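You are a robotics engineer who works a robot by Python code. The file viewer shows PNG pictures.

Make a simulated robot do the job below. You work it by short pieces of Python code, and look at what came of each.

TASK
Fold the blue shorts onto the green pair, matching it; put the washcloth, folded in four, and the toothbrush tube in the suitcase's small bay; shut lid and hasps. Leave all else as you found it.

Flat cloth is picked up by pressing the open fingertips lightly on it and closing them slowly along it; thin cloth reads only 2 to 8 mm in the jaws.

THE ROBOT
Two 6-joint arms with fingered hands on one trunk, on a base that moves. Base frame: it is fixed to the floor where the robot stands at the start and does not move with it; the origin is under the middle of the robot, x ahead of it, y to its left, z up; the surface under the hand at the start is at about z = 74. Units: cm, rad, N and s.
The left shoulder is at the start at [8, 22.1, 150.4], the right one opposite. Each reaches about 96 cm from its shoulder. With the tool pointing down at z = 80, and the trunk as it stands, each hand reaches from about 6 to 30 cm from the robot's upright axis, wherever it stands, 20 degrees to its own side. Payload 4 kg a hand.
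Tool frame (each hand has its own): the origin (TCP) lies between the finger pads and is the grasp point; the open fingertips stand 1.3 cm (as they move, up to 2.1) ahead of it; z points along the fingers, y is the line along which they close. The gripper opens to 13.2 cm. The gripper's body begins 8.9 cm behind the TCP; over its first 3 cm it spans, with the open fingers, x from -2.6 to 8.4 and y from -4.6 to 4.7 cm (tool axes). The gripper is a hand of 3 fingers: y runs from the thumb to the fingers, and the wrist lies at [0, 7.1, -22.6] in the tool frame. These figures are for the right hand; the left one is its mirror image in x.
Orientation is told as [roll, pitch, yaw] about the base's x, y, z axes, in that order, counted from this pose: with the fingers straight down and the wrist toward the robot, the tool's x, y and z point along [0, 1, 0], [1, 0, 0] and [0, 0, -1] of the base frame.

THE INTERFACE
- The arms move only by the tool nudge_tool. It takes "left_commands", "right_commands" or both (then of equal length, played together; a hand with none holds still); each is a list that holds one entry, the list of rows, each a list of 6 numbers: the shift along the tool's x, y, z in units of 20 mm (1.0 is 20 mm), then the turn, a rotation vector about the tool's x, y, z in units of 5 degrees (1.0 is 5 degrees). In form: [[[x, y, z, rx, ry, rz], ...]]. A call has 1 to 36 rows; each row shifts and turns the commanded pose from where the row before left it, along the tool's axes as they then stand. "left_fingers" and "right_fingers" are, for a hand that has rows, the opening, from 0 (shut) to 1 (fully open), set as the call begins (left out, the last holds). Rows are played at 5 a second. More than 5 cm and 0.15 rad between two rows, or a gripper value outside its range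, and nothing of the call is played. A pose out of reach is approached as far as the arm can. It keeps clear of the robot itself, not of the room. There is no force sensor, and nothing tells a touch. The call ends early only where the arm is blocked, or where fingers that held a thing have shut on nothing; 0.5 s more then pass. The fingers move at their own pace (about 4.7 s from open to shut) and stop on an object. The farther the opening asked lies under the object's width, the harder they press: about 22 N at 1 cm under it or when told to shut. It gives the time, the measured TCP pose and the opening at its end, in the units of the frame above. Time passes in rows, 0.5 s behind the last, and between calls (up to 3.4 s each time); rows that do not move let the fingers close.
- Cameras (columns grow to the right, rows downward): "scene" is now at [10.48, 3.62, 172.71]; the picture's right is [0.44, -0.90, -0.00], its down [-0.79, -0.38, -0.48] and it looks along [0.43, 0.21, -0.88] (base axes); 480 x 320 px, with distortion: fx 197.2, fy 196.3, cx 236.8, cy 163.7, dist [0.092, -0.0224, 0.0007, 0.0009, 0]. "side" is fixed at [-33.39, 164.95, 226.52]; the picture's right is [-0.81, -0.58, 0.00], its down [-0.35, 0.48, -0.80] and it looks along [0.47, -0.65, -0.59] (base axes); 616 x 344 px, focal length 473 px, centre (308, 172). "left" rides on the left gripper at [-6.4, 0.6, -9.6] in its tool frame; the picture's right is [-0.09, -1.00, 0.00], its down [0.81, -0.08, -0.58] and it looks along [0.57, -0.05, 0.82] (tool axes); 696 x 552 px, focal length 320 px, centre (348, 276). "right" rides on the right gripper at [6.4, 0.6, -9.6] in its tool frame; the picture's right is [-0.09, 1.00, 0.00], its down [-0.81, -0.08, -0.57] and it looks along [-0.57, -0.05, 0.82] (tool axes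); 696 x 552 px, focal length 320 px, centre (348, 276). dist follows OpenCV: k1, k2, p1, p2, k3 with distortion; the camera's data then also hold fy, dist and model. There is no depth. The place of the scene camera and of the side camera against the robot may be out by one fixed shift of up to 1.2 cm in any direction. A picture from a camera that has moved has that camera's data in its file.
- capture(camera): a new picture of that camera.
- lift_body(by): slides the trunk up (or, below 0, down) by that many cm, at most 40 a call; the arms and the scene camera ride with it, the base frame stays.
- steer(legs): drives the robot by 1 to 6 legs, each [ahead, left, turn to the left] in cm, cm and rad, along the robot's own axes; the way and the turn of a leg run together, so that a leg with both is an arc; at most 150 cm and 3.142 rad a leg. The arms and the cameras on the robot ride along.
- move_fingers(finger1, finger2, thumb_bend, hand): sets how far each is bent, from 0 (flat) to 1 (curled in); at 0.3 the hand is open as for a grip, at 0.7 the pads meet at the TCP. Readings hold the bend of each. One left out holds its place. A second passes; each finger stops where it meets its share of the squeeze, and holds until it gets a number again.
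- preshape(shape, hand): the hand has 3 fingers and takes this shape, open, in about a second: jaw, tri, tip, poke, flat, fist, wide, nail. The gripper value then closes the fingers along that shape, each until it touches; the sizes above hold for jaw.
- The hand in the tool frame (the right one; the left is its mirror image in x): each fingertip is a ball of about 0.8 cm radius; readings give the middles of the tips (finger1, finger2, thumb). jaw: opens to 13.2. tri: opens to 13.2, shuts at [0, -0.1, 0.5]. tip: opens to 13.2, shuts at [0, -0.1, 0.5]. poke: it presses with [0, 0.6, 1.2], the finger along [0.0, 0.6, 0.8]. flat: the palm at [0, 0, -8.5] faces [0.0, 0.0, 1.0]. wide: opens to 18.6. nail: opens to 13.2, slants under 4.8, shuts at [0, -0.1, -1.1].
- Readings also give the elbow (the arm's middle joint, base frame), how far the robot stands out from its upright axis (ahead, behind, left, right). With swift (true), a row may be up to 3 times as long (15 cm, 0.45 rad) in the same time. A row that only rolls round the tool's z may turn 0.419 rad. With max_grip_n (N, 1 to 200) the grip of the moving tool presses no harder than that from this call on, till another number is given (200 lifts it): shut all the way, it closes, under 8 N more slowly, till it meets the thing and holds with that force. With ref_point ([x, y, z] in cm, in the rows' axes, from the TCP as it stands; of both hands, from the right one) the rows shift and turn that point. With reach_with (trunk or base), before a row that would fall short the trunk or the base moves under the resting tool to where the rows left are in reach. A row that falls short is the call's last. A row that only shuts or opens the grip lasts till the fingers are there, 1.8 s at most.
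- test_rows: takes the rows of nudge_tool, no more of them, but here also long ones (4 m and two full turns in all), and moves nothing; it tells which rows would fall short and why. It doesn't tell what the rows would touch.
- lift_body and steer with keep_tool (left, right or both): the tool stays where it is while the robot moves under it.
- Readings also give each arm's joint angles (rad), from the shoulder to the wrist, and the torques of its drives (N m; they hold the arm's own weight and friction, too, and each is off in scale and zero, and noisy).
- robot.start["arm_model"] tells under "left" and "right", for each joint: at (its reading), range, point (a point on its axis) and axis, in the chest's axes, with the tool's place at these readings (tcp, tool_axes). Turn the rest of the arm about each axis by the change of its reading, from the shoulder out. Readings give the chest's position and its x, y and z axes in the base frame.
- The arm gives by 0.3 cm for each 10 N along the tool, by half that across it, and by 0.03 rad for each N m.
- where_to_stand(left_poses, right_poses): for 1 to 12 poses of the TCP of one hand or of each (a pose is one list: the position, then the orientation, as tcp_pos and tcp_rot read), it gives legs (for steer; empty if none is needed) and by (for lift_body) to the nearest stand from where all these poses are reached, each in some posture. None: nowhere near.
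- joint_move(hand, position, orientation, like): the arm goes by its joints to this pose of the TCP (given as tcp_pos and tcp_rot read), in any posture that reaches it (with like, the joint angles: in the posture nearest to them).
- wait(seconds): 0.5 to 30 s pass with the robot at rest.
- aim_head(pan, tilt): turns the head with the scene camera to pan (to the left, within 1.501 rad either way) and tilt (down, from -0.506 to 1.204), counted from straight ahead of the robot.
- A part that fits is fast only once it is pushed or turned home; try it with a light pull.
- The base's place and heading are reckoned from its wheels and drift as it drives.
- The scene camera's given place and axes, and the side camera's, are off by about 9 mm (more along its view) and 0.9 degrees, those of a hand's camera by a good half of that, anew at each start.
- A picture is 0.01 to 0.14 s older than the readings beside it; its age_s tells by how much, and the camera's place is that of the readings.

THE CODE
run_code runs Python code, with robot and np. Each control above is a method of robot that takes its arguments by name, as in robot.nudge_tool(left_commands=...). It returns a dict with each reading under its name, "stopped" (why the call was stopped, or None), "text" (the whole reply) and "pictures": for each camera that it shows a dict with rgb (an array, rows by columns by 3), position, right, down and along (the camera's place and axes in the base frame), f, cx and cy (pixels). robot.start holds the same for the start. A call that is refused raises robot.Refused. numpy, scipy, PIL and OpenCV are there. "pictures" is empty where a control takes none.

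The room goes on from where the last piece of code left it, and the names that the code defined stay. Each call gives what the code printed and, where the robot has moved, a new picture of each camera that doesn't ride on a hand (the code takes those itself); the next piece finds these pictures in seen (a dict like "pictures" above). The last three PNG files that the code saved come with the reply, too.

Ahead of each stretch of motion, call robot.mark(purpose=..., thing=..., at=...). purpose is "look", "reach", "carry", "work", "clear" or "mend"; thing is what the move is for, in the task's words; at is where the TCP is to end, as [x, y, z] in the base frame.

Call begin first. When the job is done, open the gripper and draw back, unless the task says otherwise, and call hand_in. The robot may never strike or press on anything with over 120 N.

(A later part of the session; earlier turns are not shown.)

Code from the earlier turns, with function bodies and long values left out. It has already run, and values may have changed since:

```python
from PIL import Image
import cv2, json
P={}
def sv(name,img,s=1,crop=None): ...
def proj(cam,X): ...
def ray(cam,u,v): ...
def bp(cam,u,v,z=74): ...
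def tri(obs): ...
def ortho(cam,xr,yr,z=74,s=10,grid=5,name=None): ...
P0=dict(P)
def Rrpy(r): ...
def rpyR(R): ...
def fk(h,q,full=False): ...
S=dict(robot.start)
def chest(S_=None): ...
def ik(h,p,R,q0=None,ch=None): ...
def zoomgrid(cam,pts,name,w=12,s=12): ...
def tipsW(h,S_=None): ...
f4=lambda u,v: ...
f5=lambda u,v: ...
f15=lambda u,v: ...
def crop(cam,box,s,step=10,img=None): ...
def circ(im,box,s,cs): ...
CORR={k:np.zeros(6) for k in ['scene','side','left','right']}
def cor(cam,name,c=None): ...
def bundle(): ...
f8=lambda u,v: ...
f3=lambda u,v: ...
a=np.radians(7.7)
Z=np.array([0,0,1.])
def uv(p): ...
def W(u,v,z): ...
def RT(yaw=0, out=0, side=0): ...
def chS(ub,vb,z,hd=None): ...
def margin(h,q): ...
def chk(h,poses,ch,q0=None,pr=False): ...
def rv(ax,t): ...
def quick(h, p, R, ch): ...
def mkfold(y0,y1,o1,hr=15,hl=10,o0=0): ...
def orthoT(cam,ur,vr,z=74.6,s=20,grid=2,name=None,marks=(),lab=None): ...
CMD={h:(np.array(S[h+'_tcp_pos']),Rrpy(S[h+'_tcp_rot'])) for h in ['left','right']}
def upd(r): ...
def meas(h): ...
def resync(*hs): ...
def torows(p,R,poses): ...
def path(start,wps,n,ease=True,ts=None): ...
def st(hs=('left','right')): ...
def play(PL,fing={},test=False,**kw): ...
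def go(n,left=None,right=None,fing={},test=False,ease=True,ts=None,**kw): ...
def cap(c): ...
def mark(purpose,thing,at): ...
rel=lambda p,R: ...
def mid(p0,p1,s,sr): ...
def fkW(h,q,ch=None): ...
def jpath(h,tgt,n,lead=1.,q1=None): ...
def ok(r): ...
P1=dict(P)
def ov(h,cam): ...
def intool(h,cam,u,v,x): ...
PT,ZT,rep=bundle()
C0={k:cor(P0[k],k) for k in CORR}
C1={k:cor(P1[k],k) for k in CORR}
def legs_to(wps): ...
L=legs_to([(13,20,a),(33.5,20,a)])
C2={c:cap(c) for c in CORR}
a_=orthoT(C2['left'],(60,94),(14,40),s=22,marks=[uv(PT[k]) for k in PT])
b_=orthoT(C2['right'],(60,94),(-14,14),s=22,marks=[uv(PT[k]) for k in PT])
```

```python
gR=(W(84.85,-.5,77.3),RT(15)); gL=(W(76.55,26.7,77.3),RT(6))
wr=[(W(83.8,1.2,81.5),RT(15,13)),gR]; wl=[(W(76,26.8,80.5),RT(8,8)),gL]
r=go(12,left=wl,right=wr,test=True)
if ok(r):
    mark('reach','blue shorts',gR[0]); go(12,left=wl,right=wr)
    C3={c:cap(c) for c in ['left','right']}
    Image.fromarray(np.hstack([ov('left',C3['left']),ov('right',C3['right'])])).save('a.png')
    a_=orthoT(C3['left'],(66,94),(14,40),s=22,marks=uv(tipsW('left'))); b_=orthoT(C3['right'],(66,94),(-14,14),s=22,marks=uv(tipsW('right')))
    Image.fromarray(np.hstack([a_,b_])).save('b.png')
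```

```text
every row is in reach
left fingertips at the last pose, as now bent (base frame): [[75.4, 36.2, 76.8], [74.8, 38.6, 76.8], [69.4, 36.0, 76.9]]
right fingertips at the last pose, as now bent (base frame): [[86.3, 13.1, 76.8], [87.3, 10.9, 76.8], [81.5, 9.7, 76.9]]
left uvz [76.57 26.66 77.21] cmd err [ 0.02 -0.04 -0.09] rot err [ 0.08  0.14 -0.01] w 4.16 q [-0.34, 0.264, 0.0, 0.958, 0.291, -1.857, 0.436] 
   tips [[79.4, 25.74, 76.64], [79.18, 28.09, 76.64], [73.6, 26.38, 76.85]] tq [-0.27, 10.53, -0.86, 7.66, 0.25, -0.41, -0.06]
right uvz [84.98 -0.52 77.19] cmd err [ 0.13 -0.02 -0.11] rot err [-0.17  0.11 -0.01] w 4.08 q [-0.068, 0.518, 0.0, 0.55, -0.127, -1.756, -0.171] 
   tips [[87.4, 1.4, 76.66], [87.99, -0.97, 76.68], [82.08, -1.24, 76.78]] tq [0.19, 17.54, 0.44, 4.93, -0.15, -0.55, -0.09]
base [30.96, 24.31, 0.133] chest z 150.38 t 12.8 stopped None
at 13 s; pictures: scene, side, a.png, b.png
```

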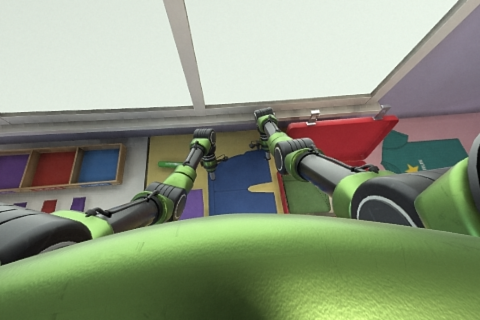

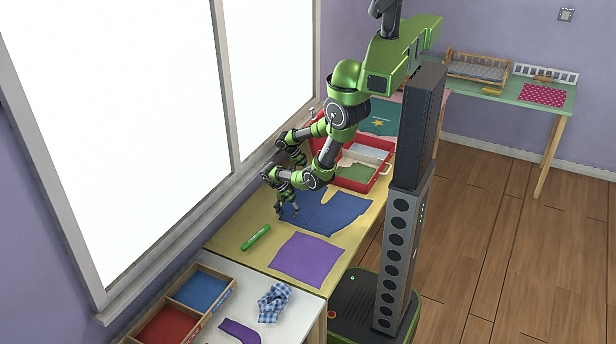

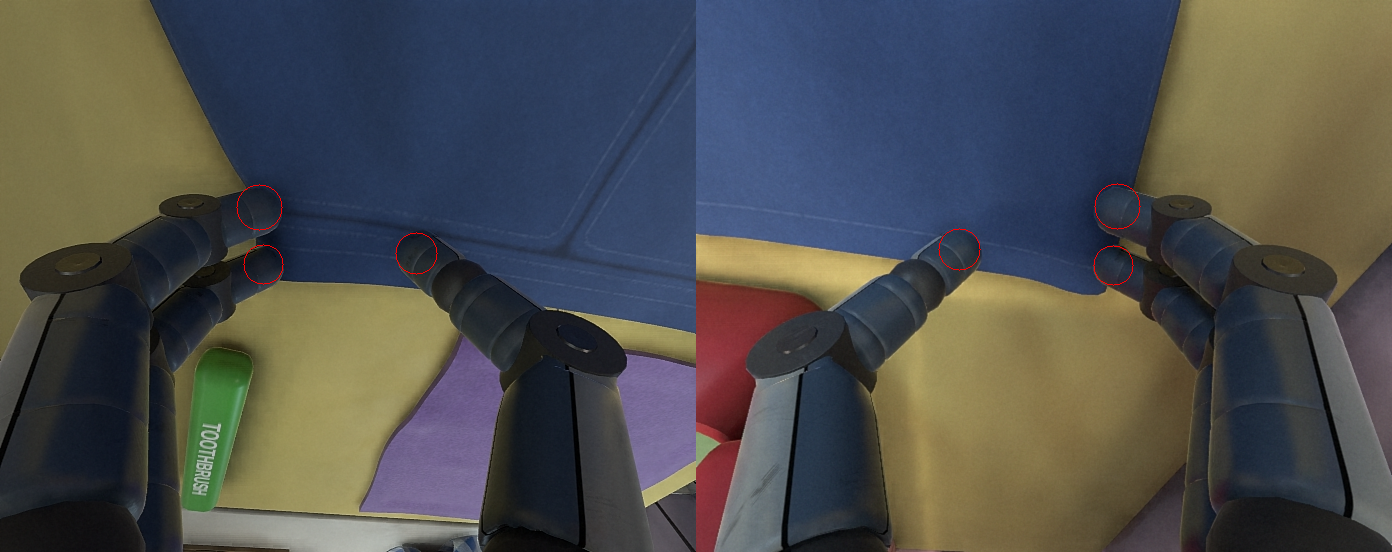

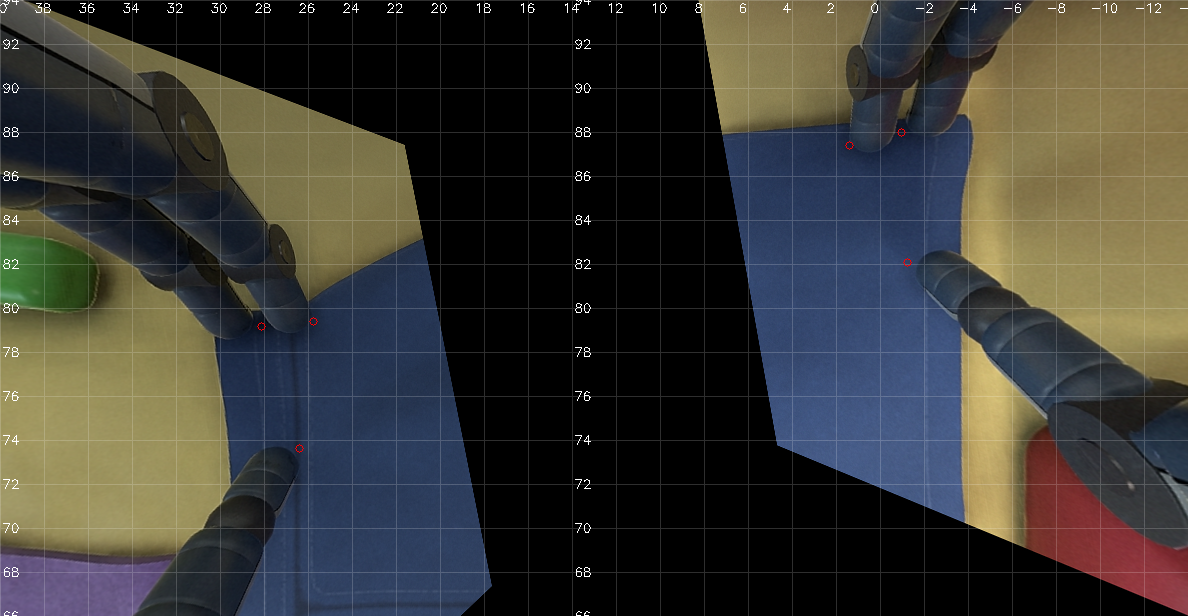

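```python
gR=(W(84.6,-.5,75.7),RT(15)); gL=(W(76.5,26.7,75.7),RT(6))
mark('reach','blue shorts',gR[0]); go(5,left=[gL],right=[gR])
print(S['left_fingertips'],S['right_fingertips'],S['left_bend'],S['right_bend'])
def hands(name='a.png',box=None,s=1):
    Cc={c:cap(c) for c in ['left','right']}
    ims=[Cc[c]['rgb'] for c in Cc]
    if box: ims=[cv2.resize(np.ascontiguousarray(i[box[1]:box[3],box[0]:box[2]]),None,fx=s,fy=s,interpolation=cv2.INTER_CUBIC) for i in ims]
    im=np.hstack(ims); Image.fromarray((255*(im/255.)**.75).astype(np.uint8)).save(name); return Cc
Cc=hands()
```

```text
left uvz [76.57 26.67 75.71] cmd err [ 0.07 -0.03  0.01] rot err [ 0.11  0.03 -0.01] w 4.21 q [-0.34, 0.291, 0.0, 0.866, 0.286, -1.796, 0.417] 
   tips [[79.56, 25.74, 75.22], [79.37, 28.1, 75.26], [73.61, 26.39, 75.34]] tq [-1.19, 10.2, -0.67, 5.72, 0.37, -0.34, -0.1]
right uvz [84.77 -0.5  75.63] cmd err [ 0.17 -0.   -0.07] rot err [-0.15  0.06 -0.01] w 4.13 q [-0.068, 0.627, 0.0, 0.286, -0.126, -1.6, -0.15] 
   tips [[87.19, 1.42, 75.1], [87.83, -0.84, 75.16], [81.87, -1.23, 75.22]] tq [0.16, 17.72, -0.14, 3.8, -0.1, -0.29, -0.19]
base [30.96, 24.31, 0.133] chest z 150.39 t 14.4 stopped None
[[-1.24, 2.87, 0.49], [1.13, 2.93, 0.45], [0.03, -2.98, 0.37]] [[1.23, 2.84, 0.52], [-1.12, 2.87, 0.47], [0.05, -2.98, 0.42]] [0.58, 0.57, 0.57] [0.58, 0.58, 0.57]
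at 14 s; pictures: scene, side, a.png
```

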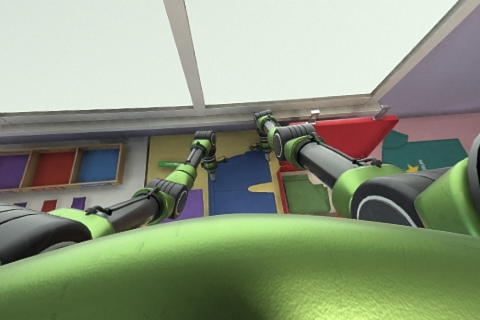

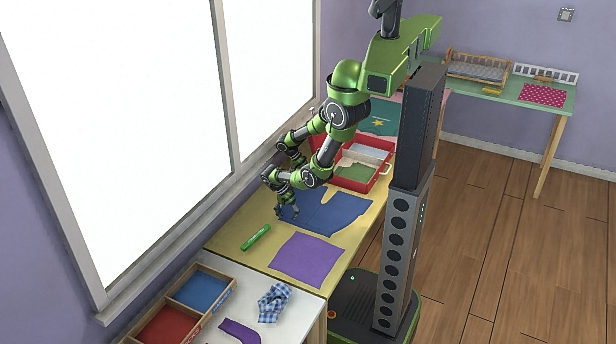

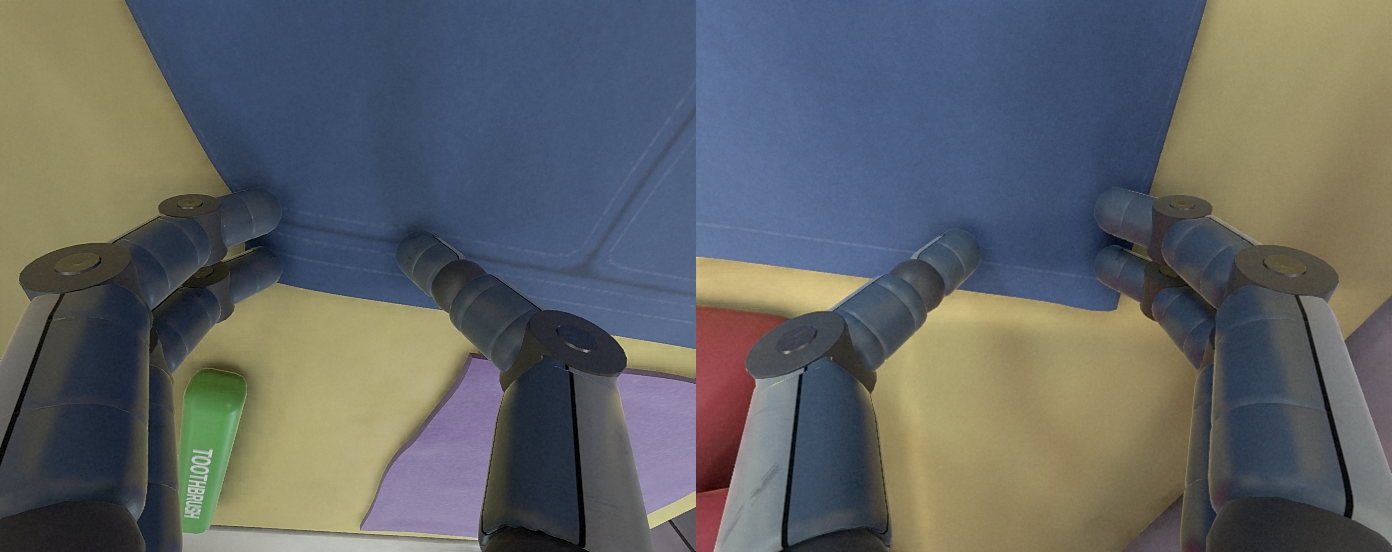

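```python
def sh(h,dy=0,dz=0,dx=0):
    p,R=CMD[h]; return (p+R@np.array([dx,dy,0])+Z*dz,R)
mark('work','blue shorts',sh('right',-1.9)[0])
go(4,left=[sh('left',-.95,-.1)],right=[sh('right',-.95,-.15)],fing={'left':2.2,'right':2.2},ease=False)
print(S['left_fingertips'],S['right_fingertips'],S['left_bend'],S['right_bend'])
Cc=hands(box=(170,110,530,380),s=2)
```

```text
left uvz [75.58 26.58 75.61] cmd err [ 0.03 -0.02  0.01] rot err [ 0.08  0.14 -0.01] w 1.73 q [-0.349, 0.26, 0.0, 0.909, 0.293, -1.805, 0.429] 
   tips [[76.92, 25.54, 75.28], [76.7, 27.97, 75.27], [74.6, 26.53, 75.51]] tq [0.29, 10.49, -0.6, 6.01, 0.08, -0.63, 0.02]
right uvz [83.75 -0.75 75.44] cmd err [ 0.07 -0.   -0.11] rot err [-0.17  0.11 -0.01] w 1.54 q [-0.065, 0.525, 0.0, 0.473, -0.129, -1.686, -0.164] 
   tips [[84.75, 0.76, 75.14], [85.09, -1.65, 75.18], [82.8, -1.02, 75.32]] tq [0.17, 16.02, 0.33, 4.4, -0.28, -0.53, -0.17]
base [30.96, 24.31, 0.133] chest z 150.38 t 15.8 stopped None
[[-1.18, 1.22, 0.33], [1.26, 1.26, 0.34], [0.05, -0.98, 0.1]] [[1.2, 1.35, 0.29], [-1.22, 1.06, 0.26], [-0.02, -0.99, 0.12]] [0.68, 0.68, 0.66] [0.68, 0.69, 0.67]
at 16 s; pictures: scene, side, a.png
```

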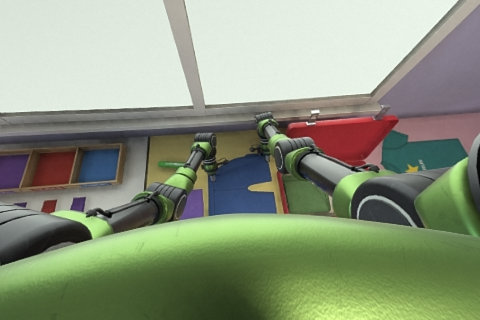

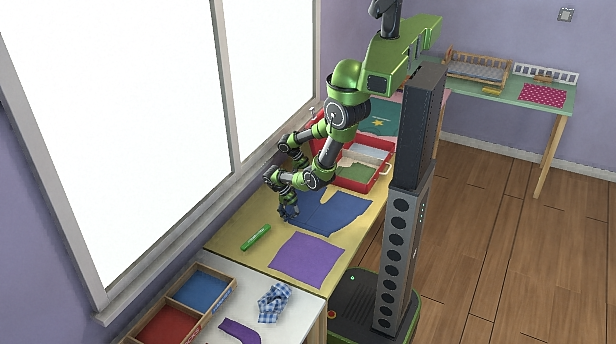

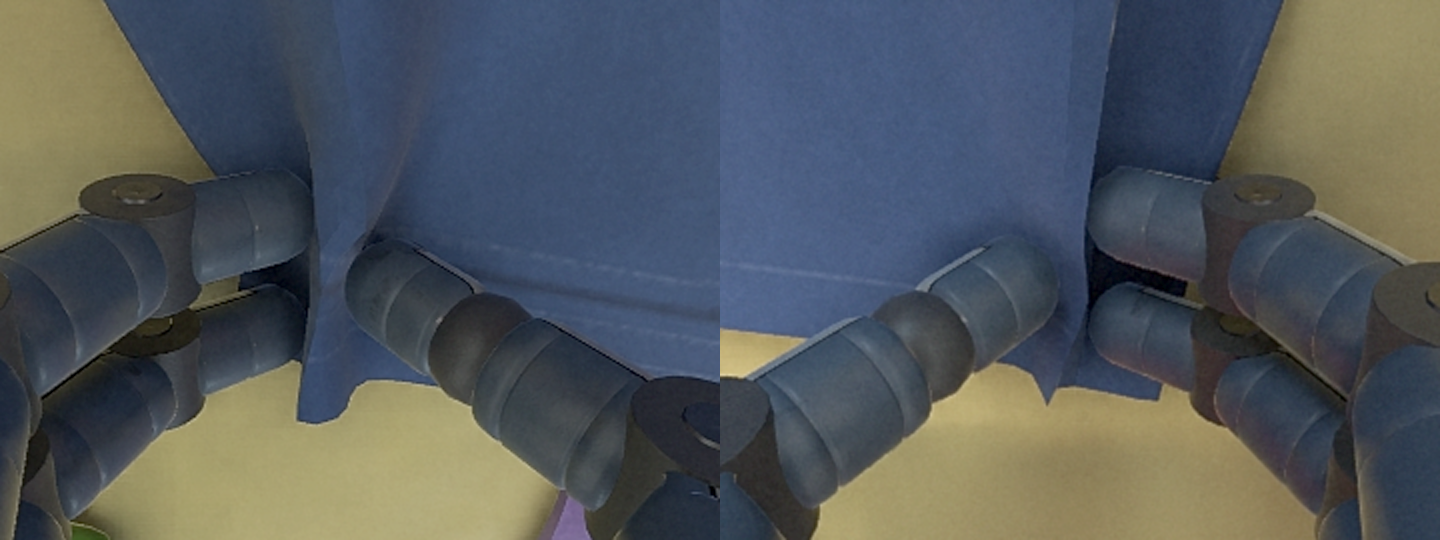

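```python
go(4,left=[sh('left',-.2,-.08)],right=[sh('right',-.2,-.03)],fing={'left':0,'right':0},ease=False)
print(S['left_fingertips'],S['right_fingertips'],S['left_bend'],S['right_bend'])
Cc=hands(box=(170,110,530,380),s=2)
```

```text
left uvz [75.42 26.52 75.52] cmd err [ 0.07 -0.06 -0.  ] rot err [ 0.08  0.14 -0.01] w 1.27 q [-0.353, 0.257, 0.0, 0.911, 0.295, -1.803, 0.431] 
   tips [[76.57, 25.36, 75.22], [76.32, 27.78, 75.17], [74.59, 26.45, 75.49]] tq [-0.41, 9.1, -0.96, 6.23, 0.09, -0.67, 0.07]
right uvz [83.57 -0.8  75.47] cmd err [ 0.08 -0.01 -0.05] rot err [-0.17  0.11 -0.01] w 0.73 q [-0.063, 0.51, 0.0, 0.501, -0.129, -1.7, -0.168] 
   tips [[83.97, 0.59, 75.16], [84.59, -1.89, 75.17], [83.08, -0.99, 75.44]] tq [0.9, 16.13, 0.16, 4.09, -0.43, -0.42, -0.07]
base [30.96, 24.31, 0.133] chest z 150.39 t 17.6 stopped None
[[-1.28, 1.02, 0.3], [1.16, 1.02, 0.35], [0.01, -0.84, 0.03]] [[1.24, 0.75, 0.31], [-1.31, 0.71, 0.3], [-0.05, -0.52, 0.03]] [0.69, 0.7, 0.68] [0.71, 0.71, 0.78]
at 18 s; pictures: scene, side, a.png
```

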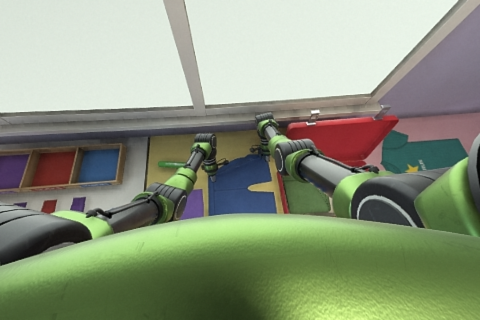

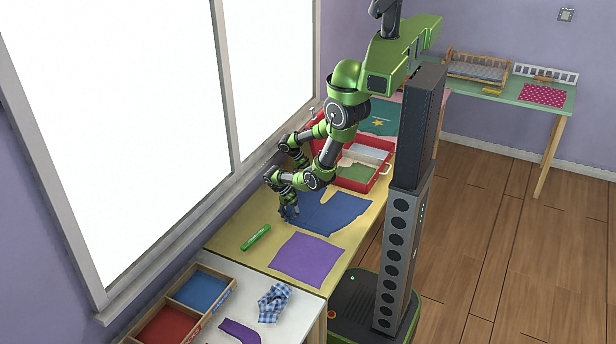

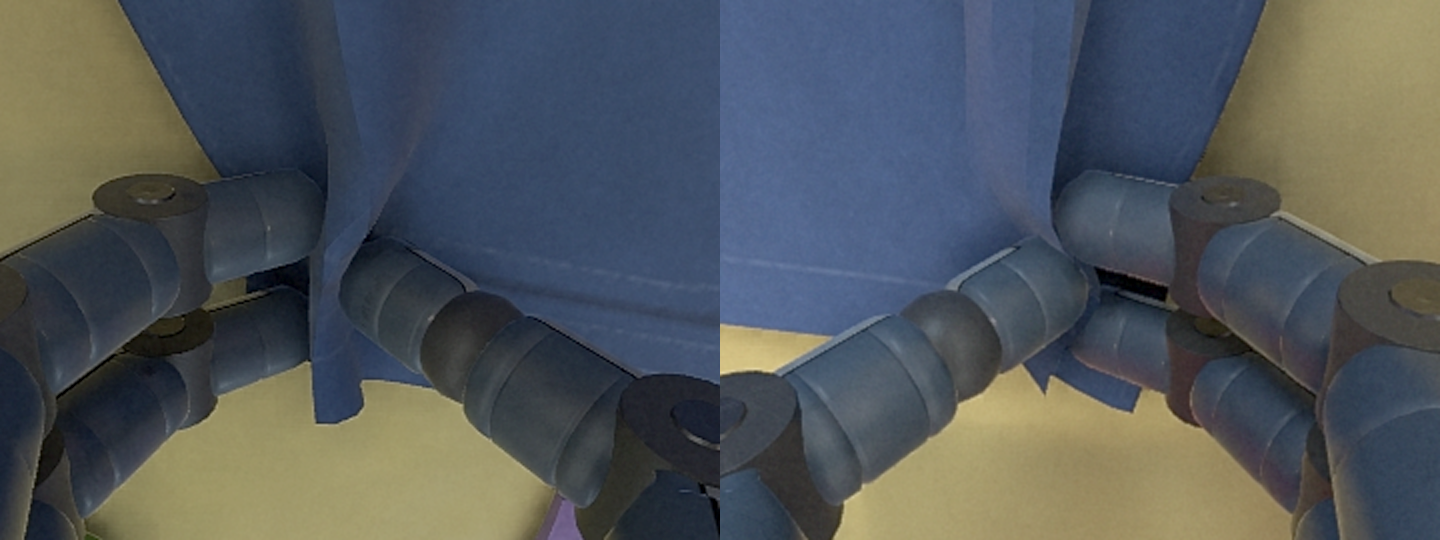

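```python
uc=66.7
def arcpose(h,th,uc=uc):
    r,v,y0,y1={'right':(16.7,-.8,15,-8),'left':(8.6,26.55,6,-6)}[h]
    s=th/180; t=np.radians(th)
    out=np.interp(th,[0,30,60,90,180],[0,15,28,36,42])
    yaw=np.interp(th,[0,55,150,180],[y0,y0,y1,y1])
    return (W(uc+r*np.cos(t),v,75.5+r*np.sin(t)),RT(yaw,out))
ths=[15,30,45,60,75,90]
wl=[arcpose('left',t) for t in ths]; wr=[arcpose('right',t) for t in ths]
chk('right',wr,chest(),pr=True);chk('left',wl,chest(),pr=True)
ch=chS(17.5,20,150.4)
chk('right',[arcpose('right',t) for t in range(90,181,15)],ch,pr=True);chk('left',[arcpose('left',t) for t in range(90,181,15)],ch,pr=True)
for ub in [30,26,22]: chk('right',[arcpose('right',90)],chS(ub,20,150.4),pr=True)
r=go(20,left=wl,right=wr,ts=[0]+ths,test=True)
```

```text
right [82.83 -0.8  79.82] [-0.07  0.25  0.    1.08 -0.14 -1.89 -0.18] err 0.00 elbow [ 54.44  -1.3  114.94] wrist [ 86.66   1.03 103.08]
right [81.16 -0.8  83.85] [-0.08  0.07  0.    1.44 -0.15 -1.94 -0.18] err 0.00 elbow [ 48.12  -1.69 113.25] wrist [ 81.92   1.03 107.4 ]
right [78.51 -0.8  87.31] [-0.09 -0.08  0.    1.71 -0.15 -1.94 -0.17] err 0.00 elbow [ 42.39  -2.14 112.69] wrist [ 76.59   1.03 110.8 ]
right [75.05 -0.8  89.96] [-0.11 -0.24  0.    1.93 -0.14 -1.89 -0.12] err 0.00 elbow [ 36.31  -2.78 113.06] wrist [ 70.52   0.88 113.1 ]
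right [71.02 -0.8  91.63] [-0.11 -0.4   0.    2.08 -0.1  -1.83 -0.05] err 0.00 elbow [ 30.78  -3.45 114.29] wrist [ 64.97   0.45 114.45]
right [66.7 -0.8 92.2] [-0.13 -0.56  0.    2.18 -0.07 -1.7   0.03] err 0.00 elbow [ 25.05  -4.32 116.58] wrist [ 59.12   0.   114.58]
left [75.01 26.55 77.73] [-0.37  0.12  0.    1.19  0.27 -1.81  0.47] err 0.00 elbow [ 49.24  38.96 113.66] wrist [ 79.04  27.28 101.  ]
left [74.15 26.55 79.8 ] [-0.41 -0.01  0.    1.41  0.24 -1.77  0.51] err 0.00 elbow [ 44.81  40.55 112.92] wrist [ 75.11  27.28 103.41]
left [72.78 26.55 81.58] [-0.46 -0.12  0.    1.58  0.21 -1.71  0.56] err 0.00 elbow [ 41.03  42.25 112.76] wrist [ 71.06  27.28 105.14]
left [71.   26.55 82.95] [-0.53 -0.23  0.    1.71  0.16 -1.63  0.61] err 0.00 elbow [ 37.59  44.33 113.05] wrist [ 66.63  27.21 106.17]
left [68.93 26.55 83.81] [-0.61 -0.3   0.    1.79  0.11 -1.57  0.66] err 0.00 elbow [ 35.36  46.35 113.54] wrist [ 62.96  26.97 106.67]
left [66.7  26.55 84.1 ] [-0.72 -0.38  0.    1.83  0.06 -1.5   0.73] err 0.00 elbow [ 33.83  48.71 114.2 ] wrist [ 59.16  26.74 106.5 ]
right [66.7 -0.8 92.2] [-0.06 -0.12  0.    1.86 -0.07 -1.81 -0.05] err 0.00 elbow [ 24.82  -1.89 112.72] wrist [ 59.12   0.01 114.58]
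right [62.38 -0.8  91.63] [-0.05 -0.25  0.    1.95 -0.03 -1.76  0.  ] err 0.00 elbow [ 20.08  -2.11 113.11] wrist [ 54.44  -0.44 113.89]
right [58.35 -0.8  89.96] [-0.04 -0.37  0.    1.99  0.01 -1.66  0.05] err 0.00 elbow [ 15.71  -2.23 114.02] wrist [ 50.03  -0.89 112.09]
right [54.89 -0.8  87.31] [-0.02 -0.46  0.    1.97  0.05 -1.53  0.08] err 0.00 elbow [ 12.28  -2.17 115.12] wrist [ 46.17  -1.34 109.27]
right [52.24 -0.8  83.85] [-0.   -0.52  0.    1.89  0.09 -1.37  0.09] err 0.00 elbow [ 10.28  -1.89 115.94] wrist [ 43.1   -1.78 105.63]
right [50.57 -0.8  79.82] [-0.   -0.53  0.    1.77  0.09 -1.22  0.08] err 0.00 elbow [  9.93  -1.89 116.09] wrist [ 41.05  -1.78 101.44]
right [50.  -0.8 75.5] [-0.   -0.49  0.    1.6   0.1  -1.07  0.06] err 0.00 elbow [ 11.17  -1.88 115.55] wrist [40.11 -1.78 96.95]
left [66.7  26.55 84.1 ] [-0.44 -0.02  0.    1.51  0.05 -1.55  0.45] err 0.00 elbow [ 28.5   40.99 112.92] wrist [ 59.16  26.74 106.5 ]
left [64.47 26.55 83.81] [-0.47 -0.08  0.    1.56  0.02 -1.53  0.47] err 0.00 elbow [ 26.5   41.88 112.79] wrist [ 56.55  26.51 106.07]
left [62.4  26.55 82.95] [-0.51 -0.12  0.    1.58 -0.   -1.5   0.48] err 0.00 elbow [ 24.88  42.75 112.79] wrist [ 54.08  26.27 105.07]
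left [60.62 26.55 81.58] [-0.56 -0.16  0.    1.57 -0.03 -1.45  0.5 ] err 0.00 elbow [ 23.75  43.5  112.84] wrist [ 51.91  26.04 103.55]
left [59.25 26.55 79.8 ] [-0.59 -0.18  0.    1.52 -0.06 -1.38  0.53] err 0.00 elbow [ 23.19  43.98 112.89] wrist [ 50.14  25.81 101.6 ]
left [58.39 26.55 77.73] [-0.62 -0.18  0.    1.46 -0.07 -1.3   0.56] err 0.00 elbow [ 23.11  44.12 112.9 ] wrist [48.91 25.81 99.36]
left [58.1  26.55 75.5 ] [-0.63 -0.17  0.    1.37 -0.08 -1.21  0.58] err 0.00 elbow [ 23.6   43.82 112.86] wrist [48.24 25.81 96.97]
right [66.7 -0.8 92.2] [-0.09 -0.46  0.    2.13 -0.07 -1.74 -0.01] err 0.00 elbow [ 24.85  -3.02 115.11] wrist [ 59.12   0.01 114.58]
right [66.7 -0.8 92.2] [-0.07 -0.35  0.    2.05 -0.07 -1.77 -0.03] err 0.00 elbow [ 24.82  -2.53 113.86] wrist [ 59.12   0.01 114.58]
right [66.7 -0.8 92.2] [-0.06 -0.24  0.    1.96 -0.07 -1.8  -0.04] err 0.00 elbow [ 24.82  -2.18 113.07] wrist [ 59.12   0.01 114.58]
every row is in reach
left fingertips at the last pose, as now bent (base frame): [[63.7, 34.3, 84.5], [63.4, 36.6, 84.4], [61.9, 35.2, 83.5]]
right fingertips at the last pose, as now bent (base frame): [[66.7, 9.5, 92.3], [67.2, 7.2, 92.4], [65.9, 8.1, 91.9]]
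at 18 s; pictures: scene, side
```

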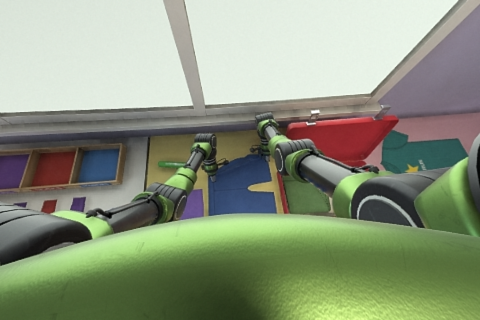

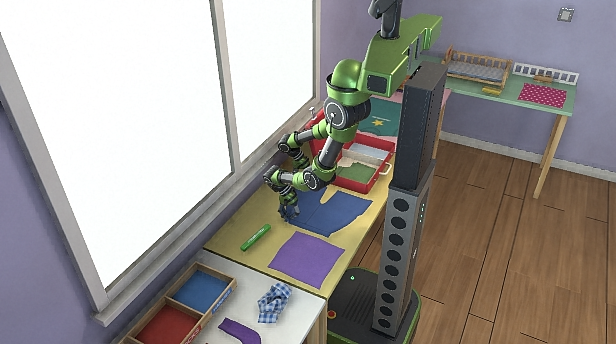

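```python
mark('work','blue shorts',wr[-1][0])
go(20,left=wl,right=wr,ts=[0]+ths)
Cc=hands()
def side(name='b.png',box=(240,120,420,300),s=6):
    c=cap('side'); Image.fromarray(crop(c,box,s,20)).save(name); return c
side();
```

```text
left uvz [66.75 26.61 84.12] cmd err [0.05 0.06 0.02] rot err [-0.06  0.05  0.11] w 1.16 q [-0.719, -0.377, 0.0, 1.836, 0.061, -1.499, 0.738] 
   tips [[67.92, 25.49, 84.5], [67.79, 27.86, 84.51], [66.14, 26.61, 83.61]] tq [0.12, 0.99, -0.56, 7.79, -0.11, 0.09, 0.12]
right uvz [66.7  -0.78 92.21] cmd err [-0.    0.02  0.01] rot err [ 0.04 -0.07 -0.04] w 0.68 q [-0.117, -0.565, 0.0, 2.187, -0.065, -1.693, 0.021] 
   tips [[67.37, 0.53, 92.32], [67.45, -1.85, 92.44], [66.3, -0.89, 91.88]] tq [0.55, -0.29, 0.08, 7.38, -0.2, 0.09, -0.08]
base [30.96, 24.31, 0.133] chest z 150.38 t 22.8 stopped None
at 23 s; pictures: scene, side, a.png, b.png
```

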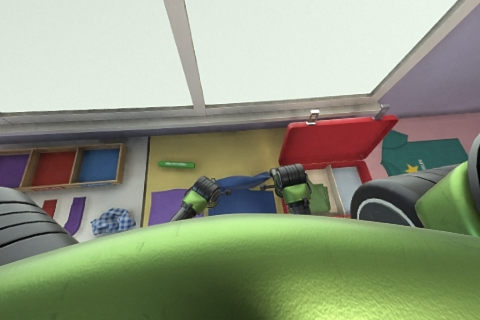

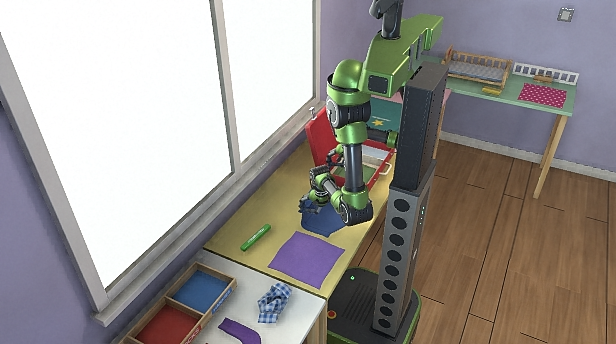

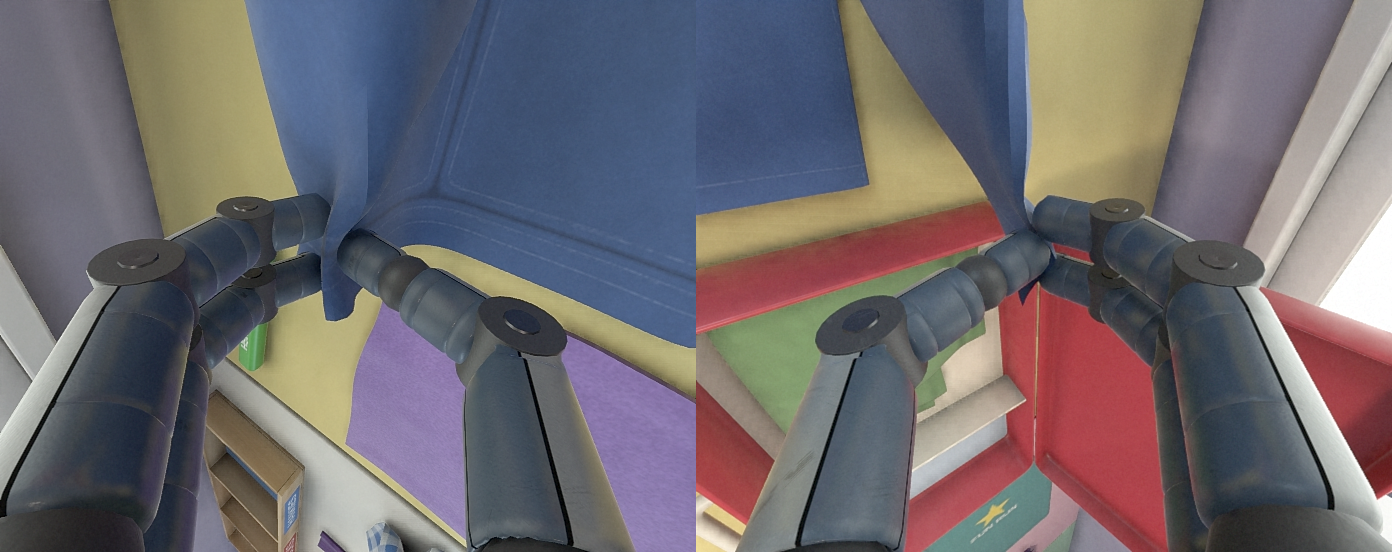

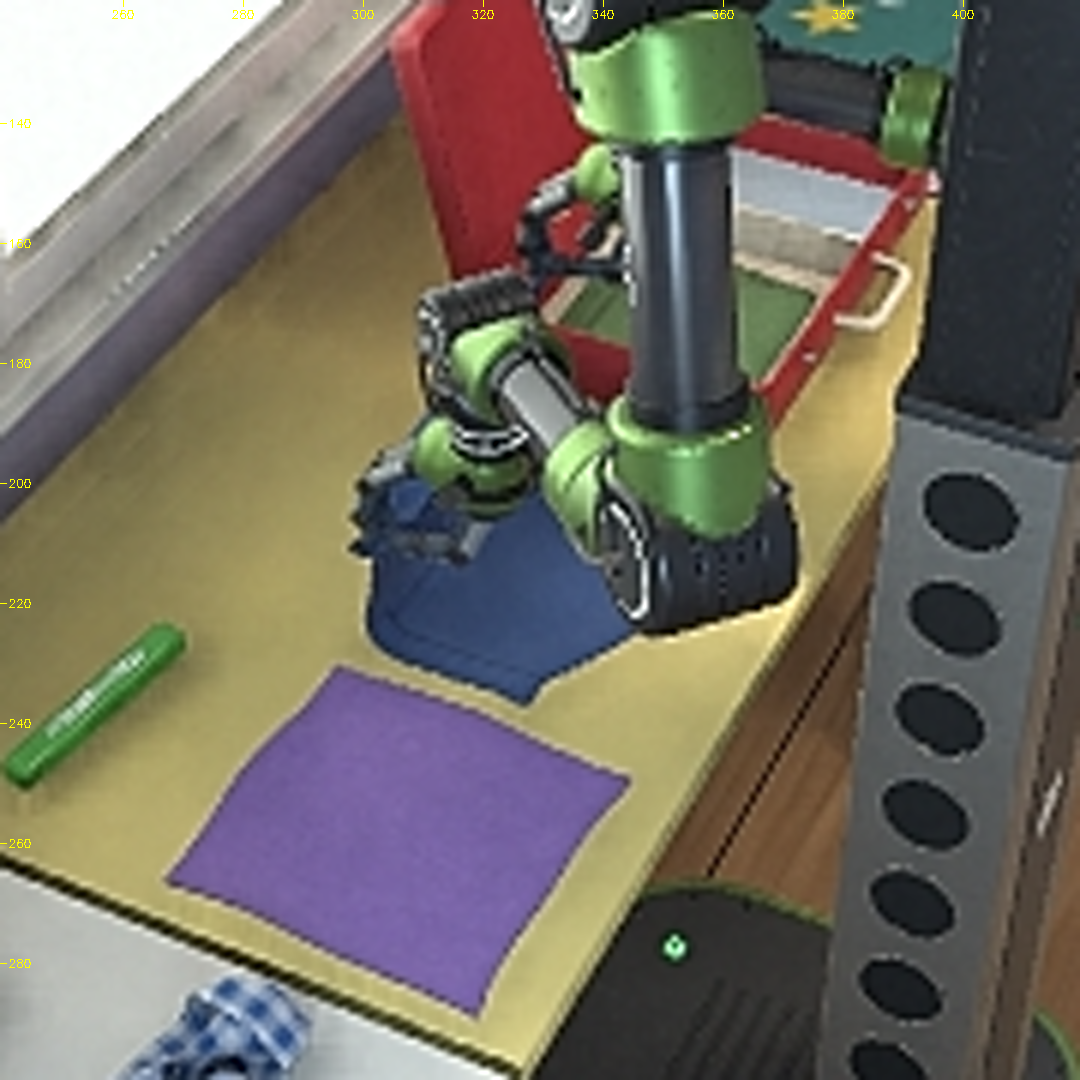

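```python
mark('work','blue shorts',CMD['right'][0])
r=upd(robot.steer(legs=[[-16,0,0]],keep_tool='both')); st(); resync()
Cc=hands(); c=cap('scene'); orthoT(c,(36,92),(-50,60),s=12,grid=5,marks=[uv(PT[k]) for k in PT],name='c.png');
a_=orthoT(Cc['left'],(44,76),(14,40),s=22,marks=[uv(PT[k]) for k in PT]); b_=orthoT(Cc['right'],(44,76),(-14,14),s=22,marks=[uv(PT[k]) for k in PT])
Image.fromarray(np.hstack([a_,b_])).save('b.png')
```

```text
left uvz [66.54 26.62 84.08] cmd err [-0.16  0.07 -0.02] rot err [-0.07  0.16  0.23] w 1.13 q [-0.429, -0.023, 0.0, 1.522, 0.047, -1.555, 0.45] 
   tips [[67.71, 25.5, 84.46], [67.59, 27.88, 84.44], [65.93, 26.62, 83.57]] tq [-0.28, 5.65, -0.67, 8.66, -0.15, -0.01, 0.15]
right uvz [66.52 -0.79 92.14] cmd err [-0.18  0.01 -0.06] rot err [ 0.13 -0.05  0.15] w 0.68 q [-0.061, -0.127, 0.0, 1.864, -0.07, -1.805, -0.042] 
   tips [[67.19, 0.53, 92.25], [67.28, -1.85, 92.37], [66.13, -0.9, 91.81]] tq [0.65, 7.43, -0.07, 7.12, -0.23, -0.02, -0.09]
base [14.75, 22.46, 0.142] chest z 150.38 t 27.1 stopped None
at 28 s; pictures: scene, side, a.png, c.png, b.png
```

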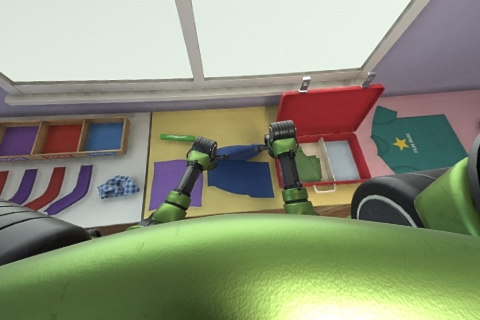

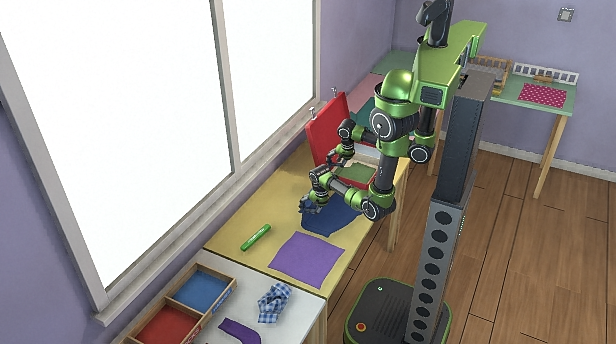

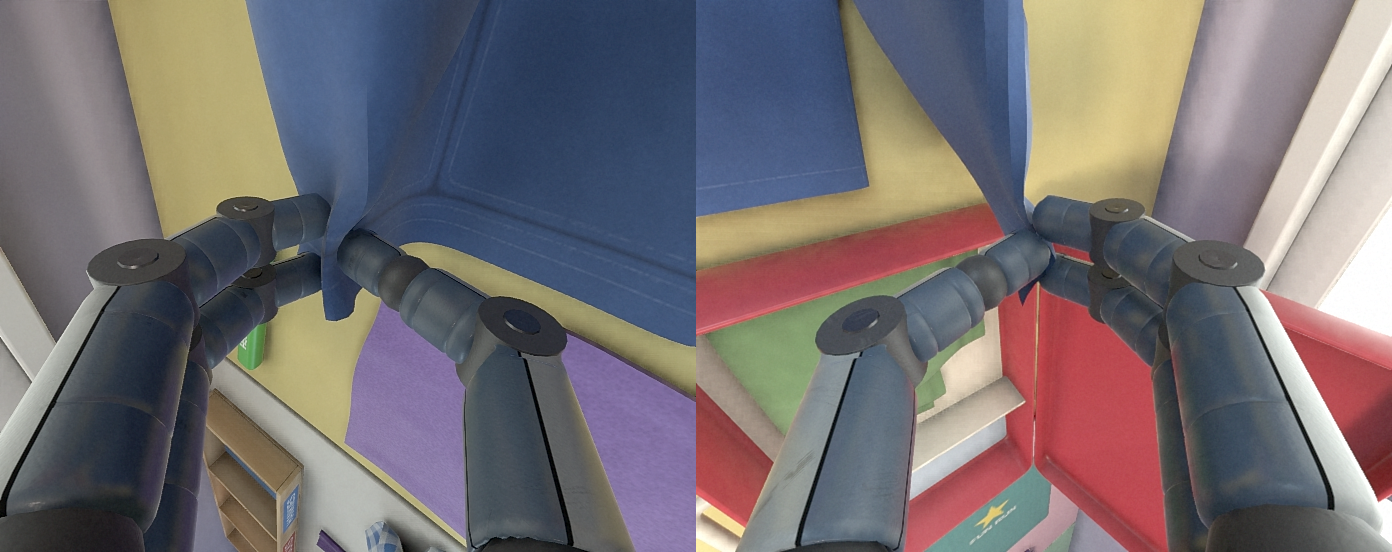

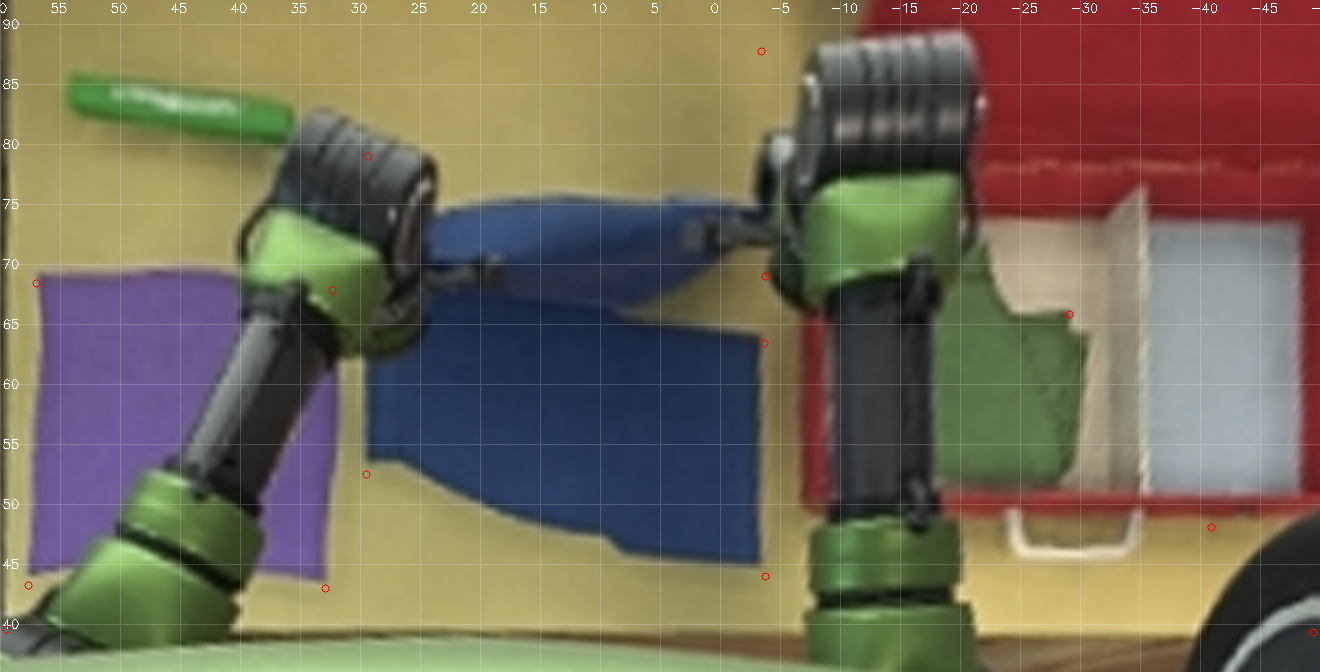

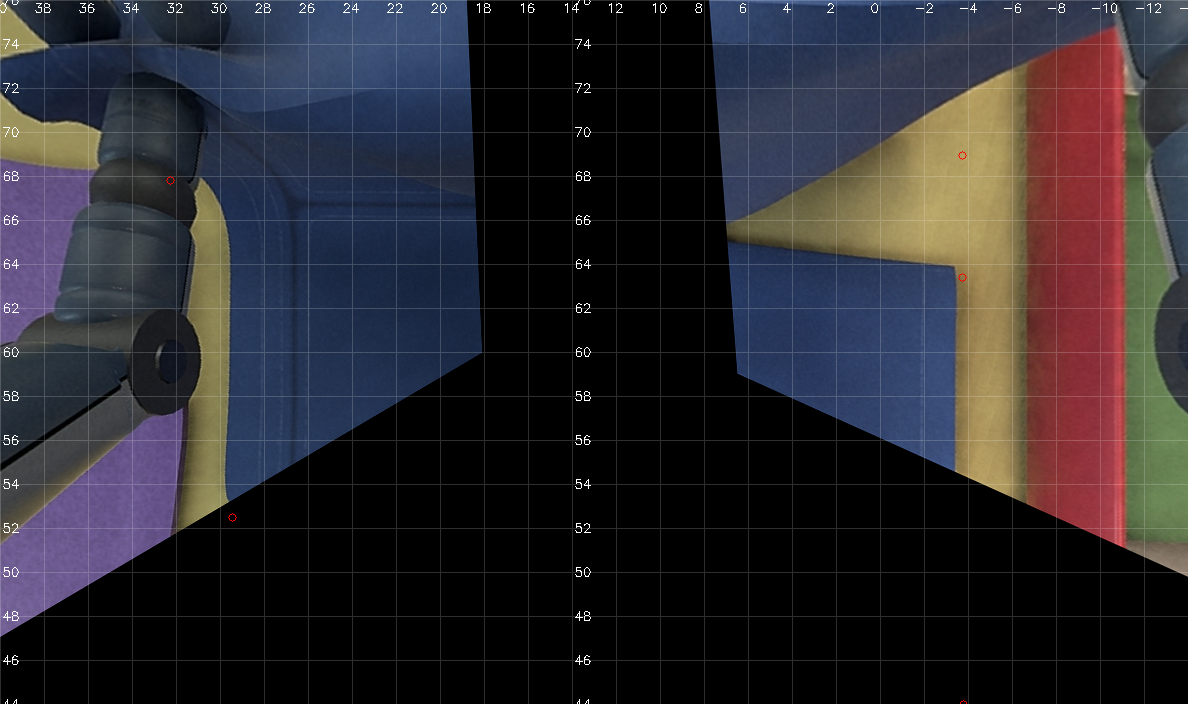

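```python
print('thumb PIP',intool('left',Cc['left'],522,322,-1.2),'DIP',intool('left',Cc['left'],402,280,-.9))
print('finger PIP',intool('left',Cc['left'],137,260,-2.4),'DIP',intool('left',Cc['left'],245,208,-2.2))
ths=[105,120,135,150,160]
wl=[arcpose('left',t,66.5) for t in ths[:-1]]+[(W(58.3,26.6,78.6),RT(-6,40))]; wr=[arcpose('right',t,66.5) for t in ths[:-1]]+[(W(50.2,-.6,79.0),RT(-8,40))]
ts=[0,15,30,45,60,75]
r=go(18,left=wl,right=wr,ts=ts,test=True)
if ok(r):
    mark('work','blue shorts',wr[-1][0]); go(18,left=wl,right=wr,ts=ts)
    Cc=hands(); side(); c=cap('scene'); orthoT(c,(36,76),(-14,44),s=20,grid=2,name='c.png');
```

```text
thumb PIP [-1.2  -4.24 -4.54] DIP [-0.9  -1.82 -2.8 ]
finger PIP [-2.4   3.63 -4.87] DIP [-2.2   2.48 -1.85]
every row is in reach
left fingertips at the last pose, as now bent (base frame): [[55.3, 33.0, 79.0], [55.2, 35.4, 79.1], [53.6, 34.2, 78.1]]
right fingertips at the last pose, as now bent (base frame): [[50.5, 7.3, 79.3], [50.5, 4.9, 79.1], [49.4, 6.2, 78.7]]
left uvz [58.26 26.6  78.63] cmd err [-0.04  0.    0.03] rot err [ 0.07  0.03 -0.06] w 1.13 q [-0.602, -0.19, 0.0, 1.503, -0.059, -1.349, 0.534] 
   tips [[59.28, 25.34, 78.99], [59.41, 27.71, 79.16], [57.7, 26.72, 78.08]] tq [0.37, 3.48, -0.72, 7.91, -0.24, 0.23, 0.07]
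right uvz [50.1  -0.59 79.08] cmd err [-0.1   0.01  0.08] rot err [-0.18  0.12  0.02] w 0.68 q [-0.035, -0.522, 0.0, 1.751, 0.093, -1.223, 0.113] 
   tips [[51.0, 0.54, 79.43], [50.62, -1.8, 79.18], [49.72, -0.57, 78.72]] tq [-0.38, -0.51, 0.23, 5.74, 0.01, 0.15, -0.04]
base [14.76, 22.46, 0.142] chest z 150.38 t 32.3 stopped None
at 32 s; pictures: scene, side, a.png, b.png, c.png
```

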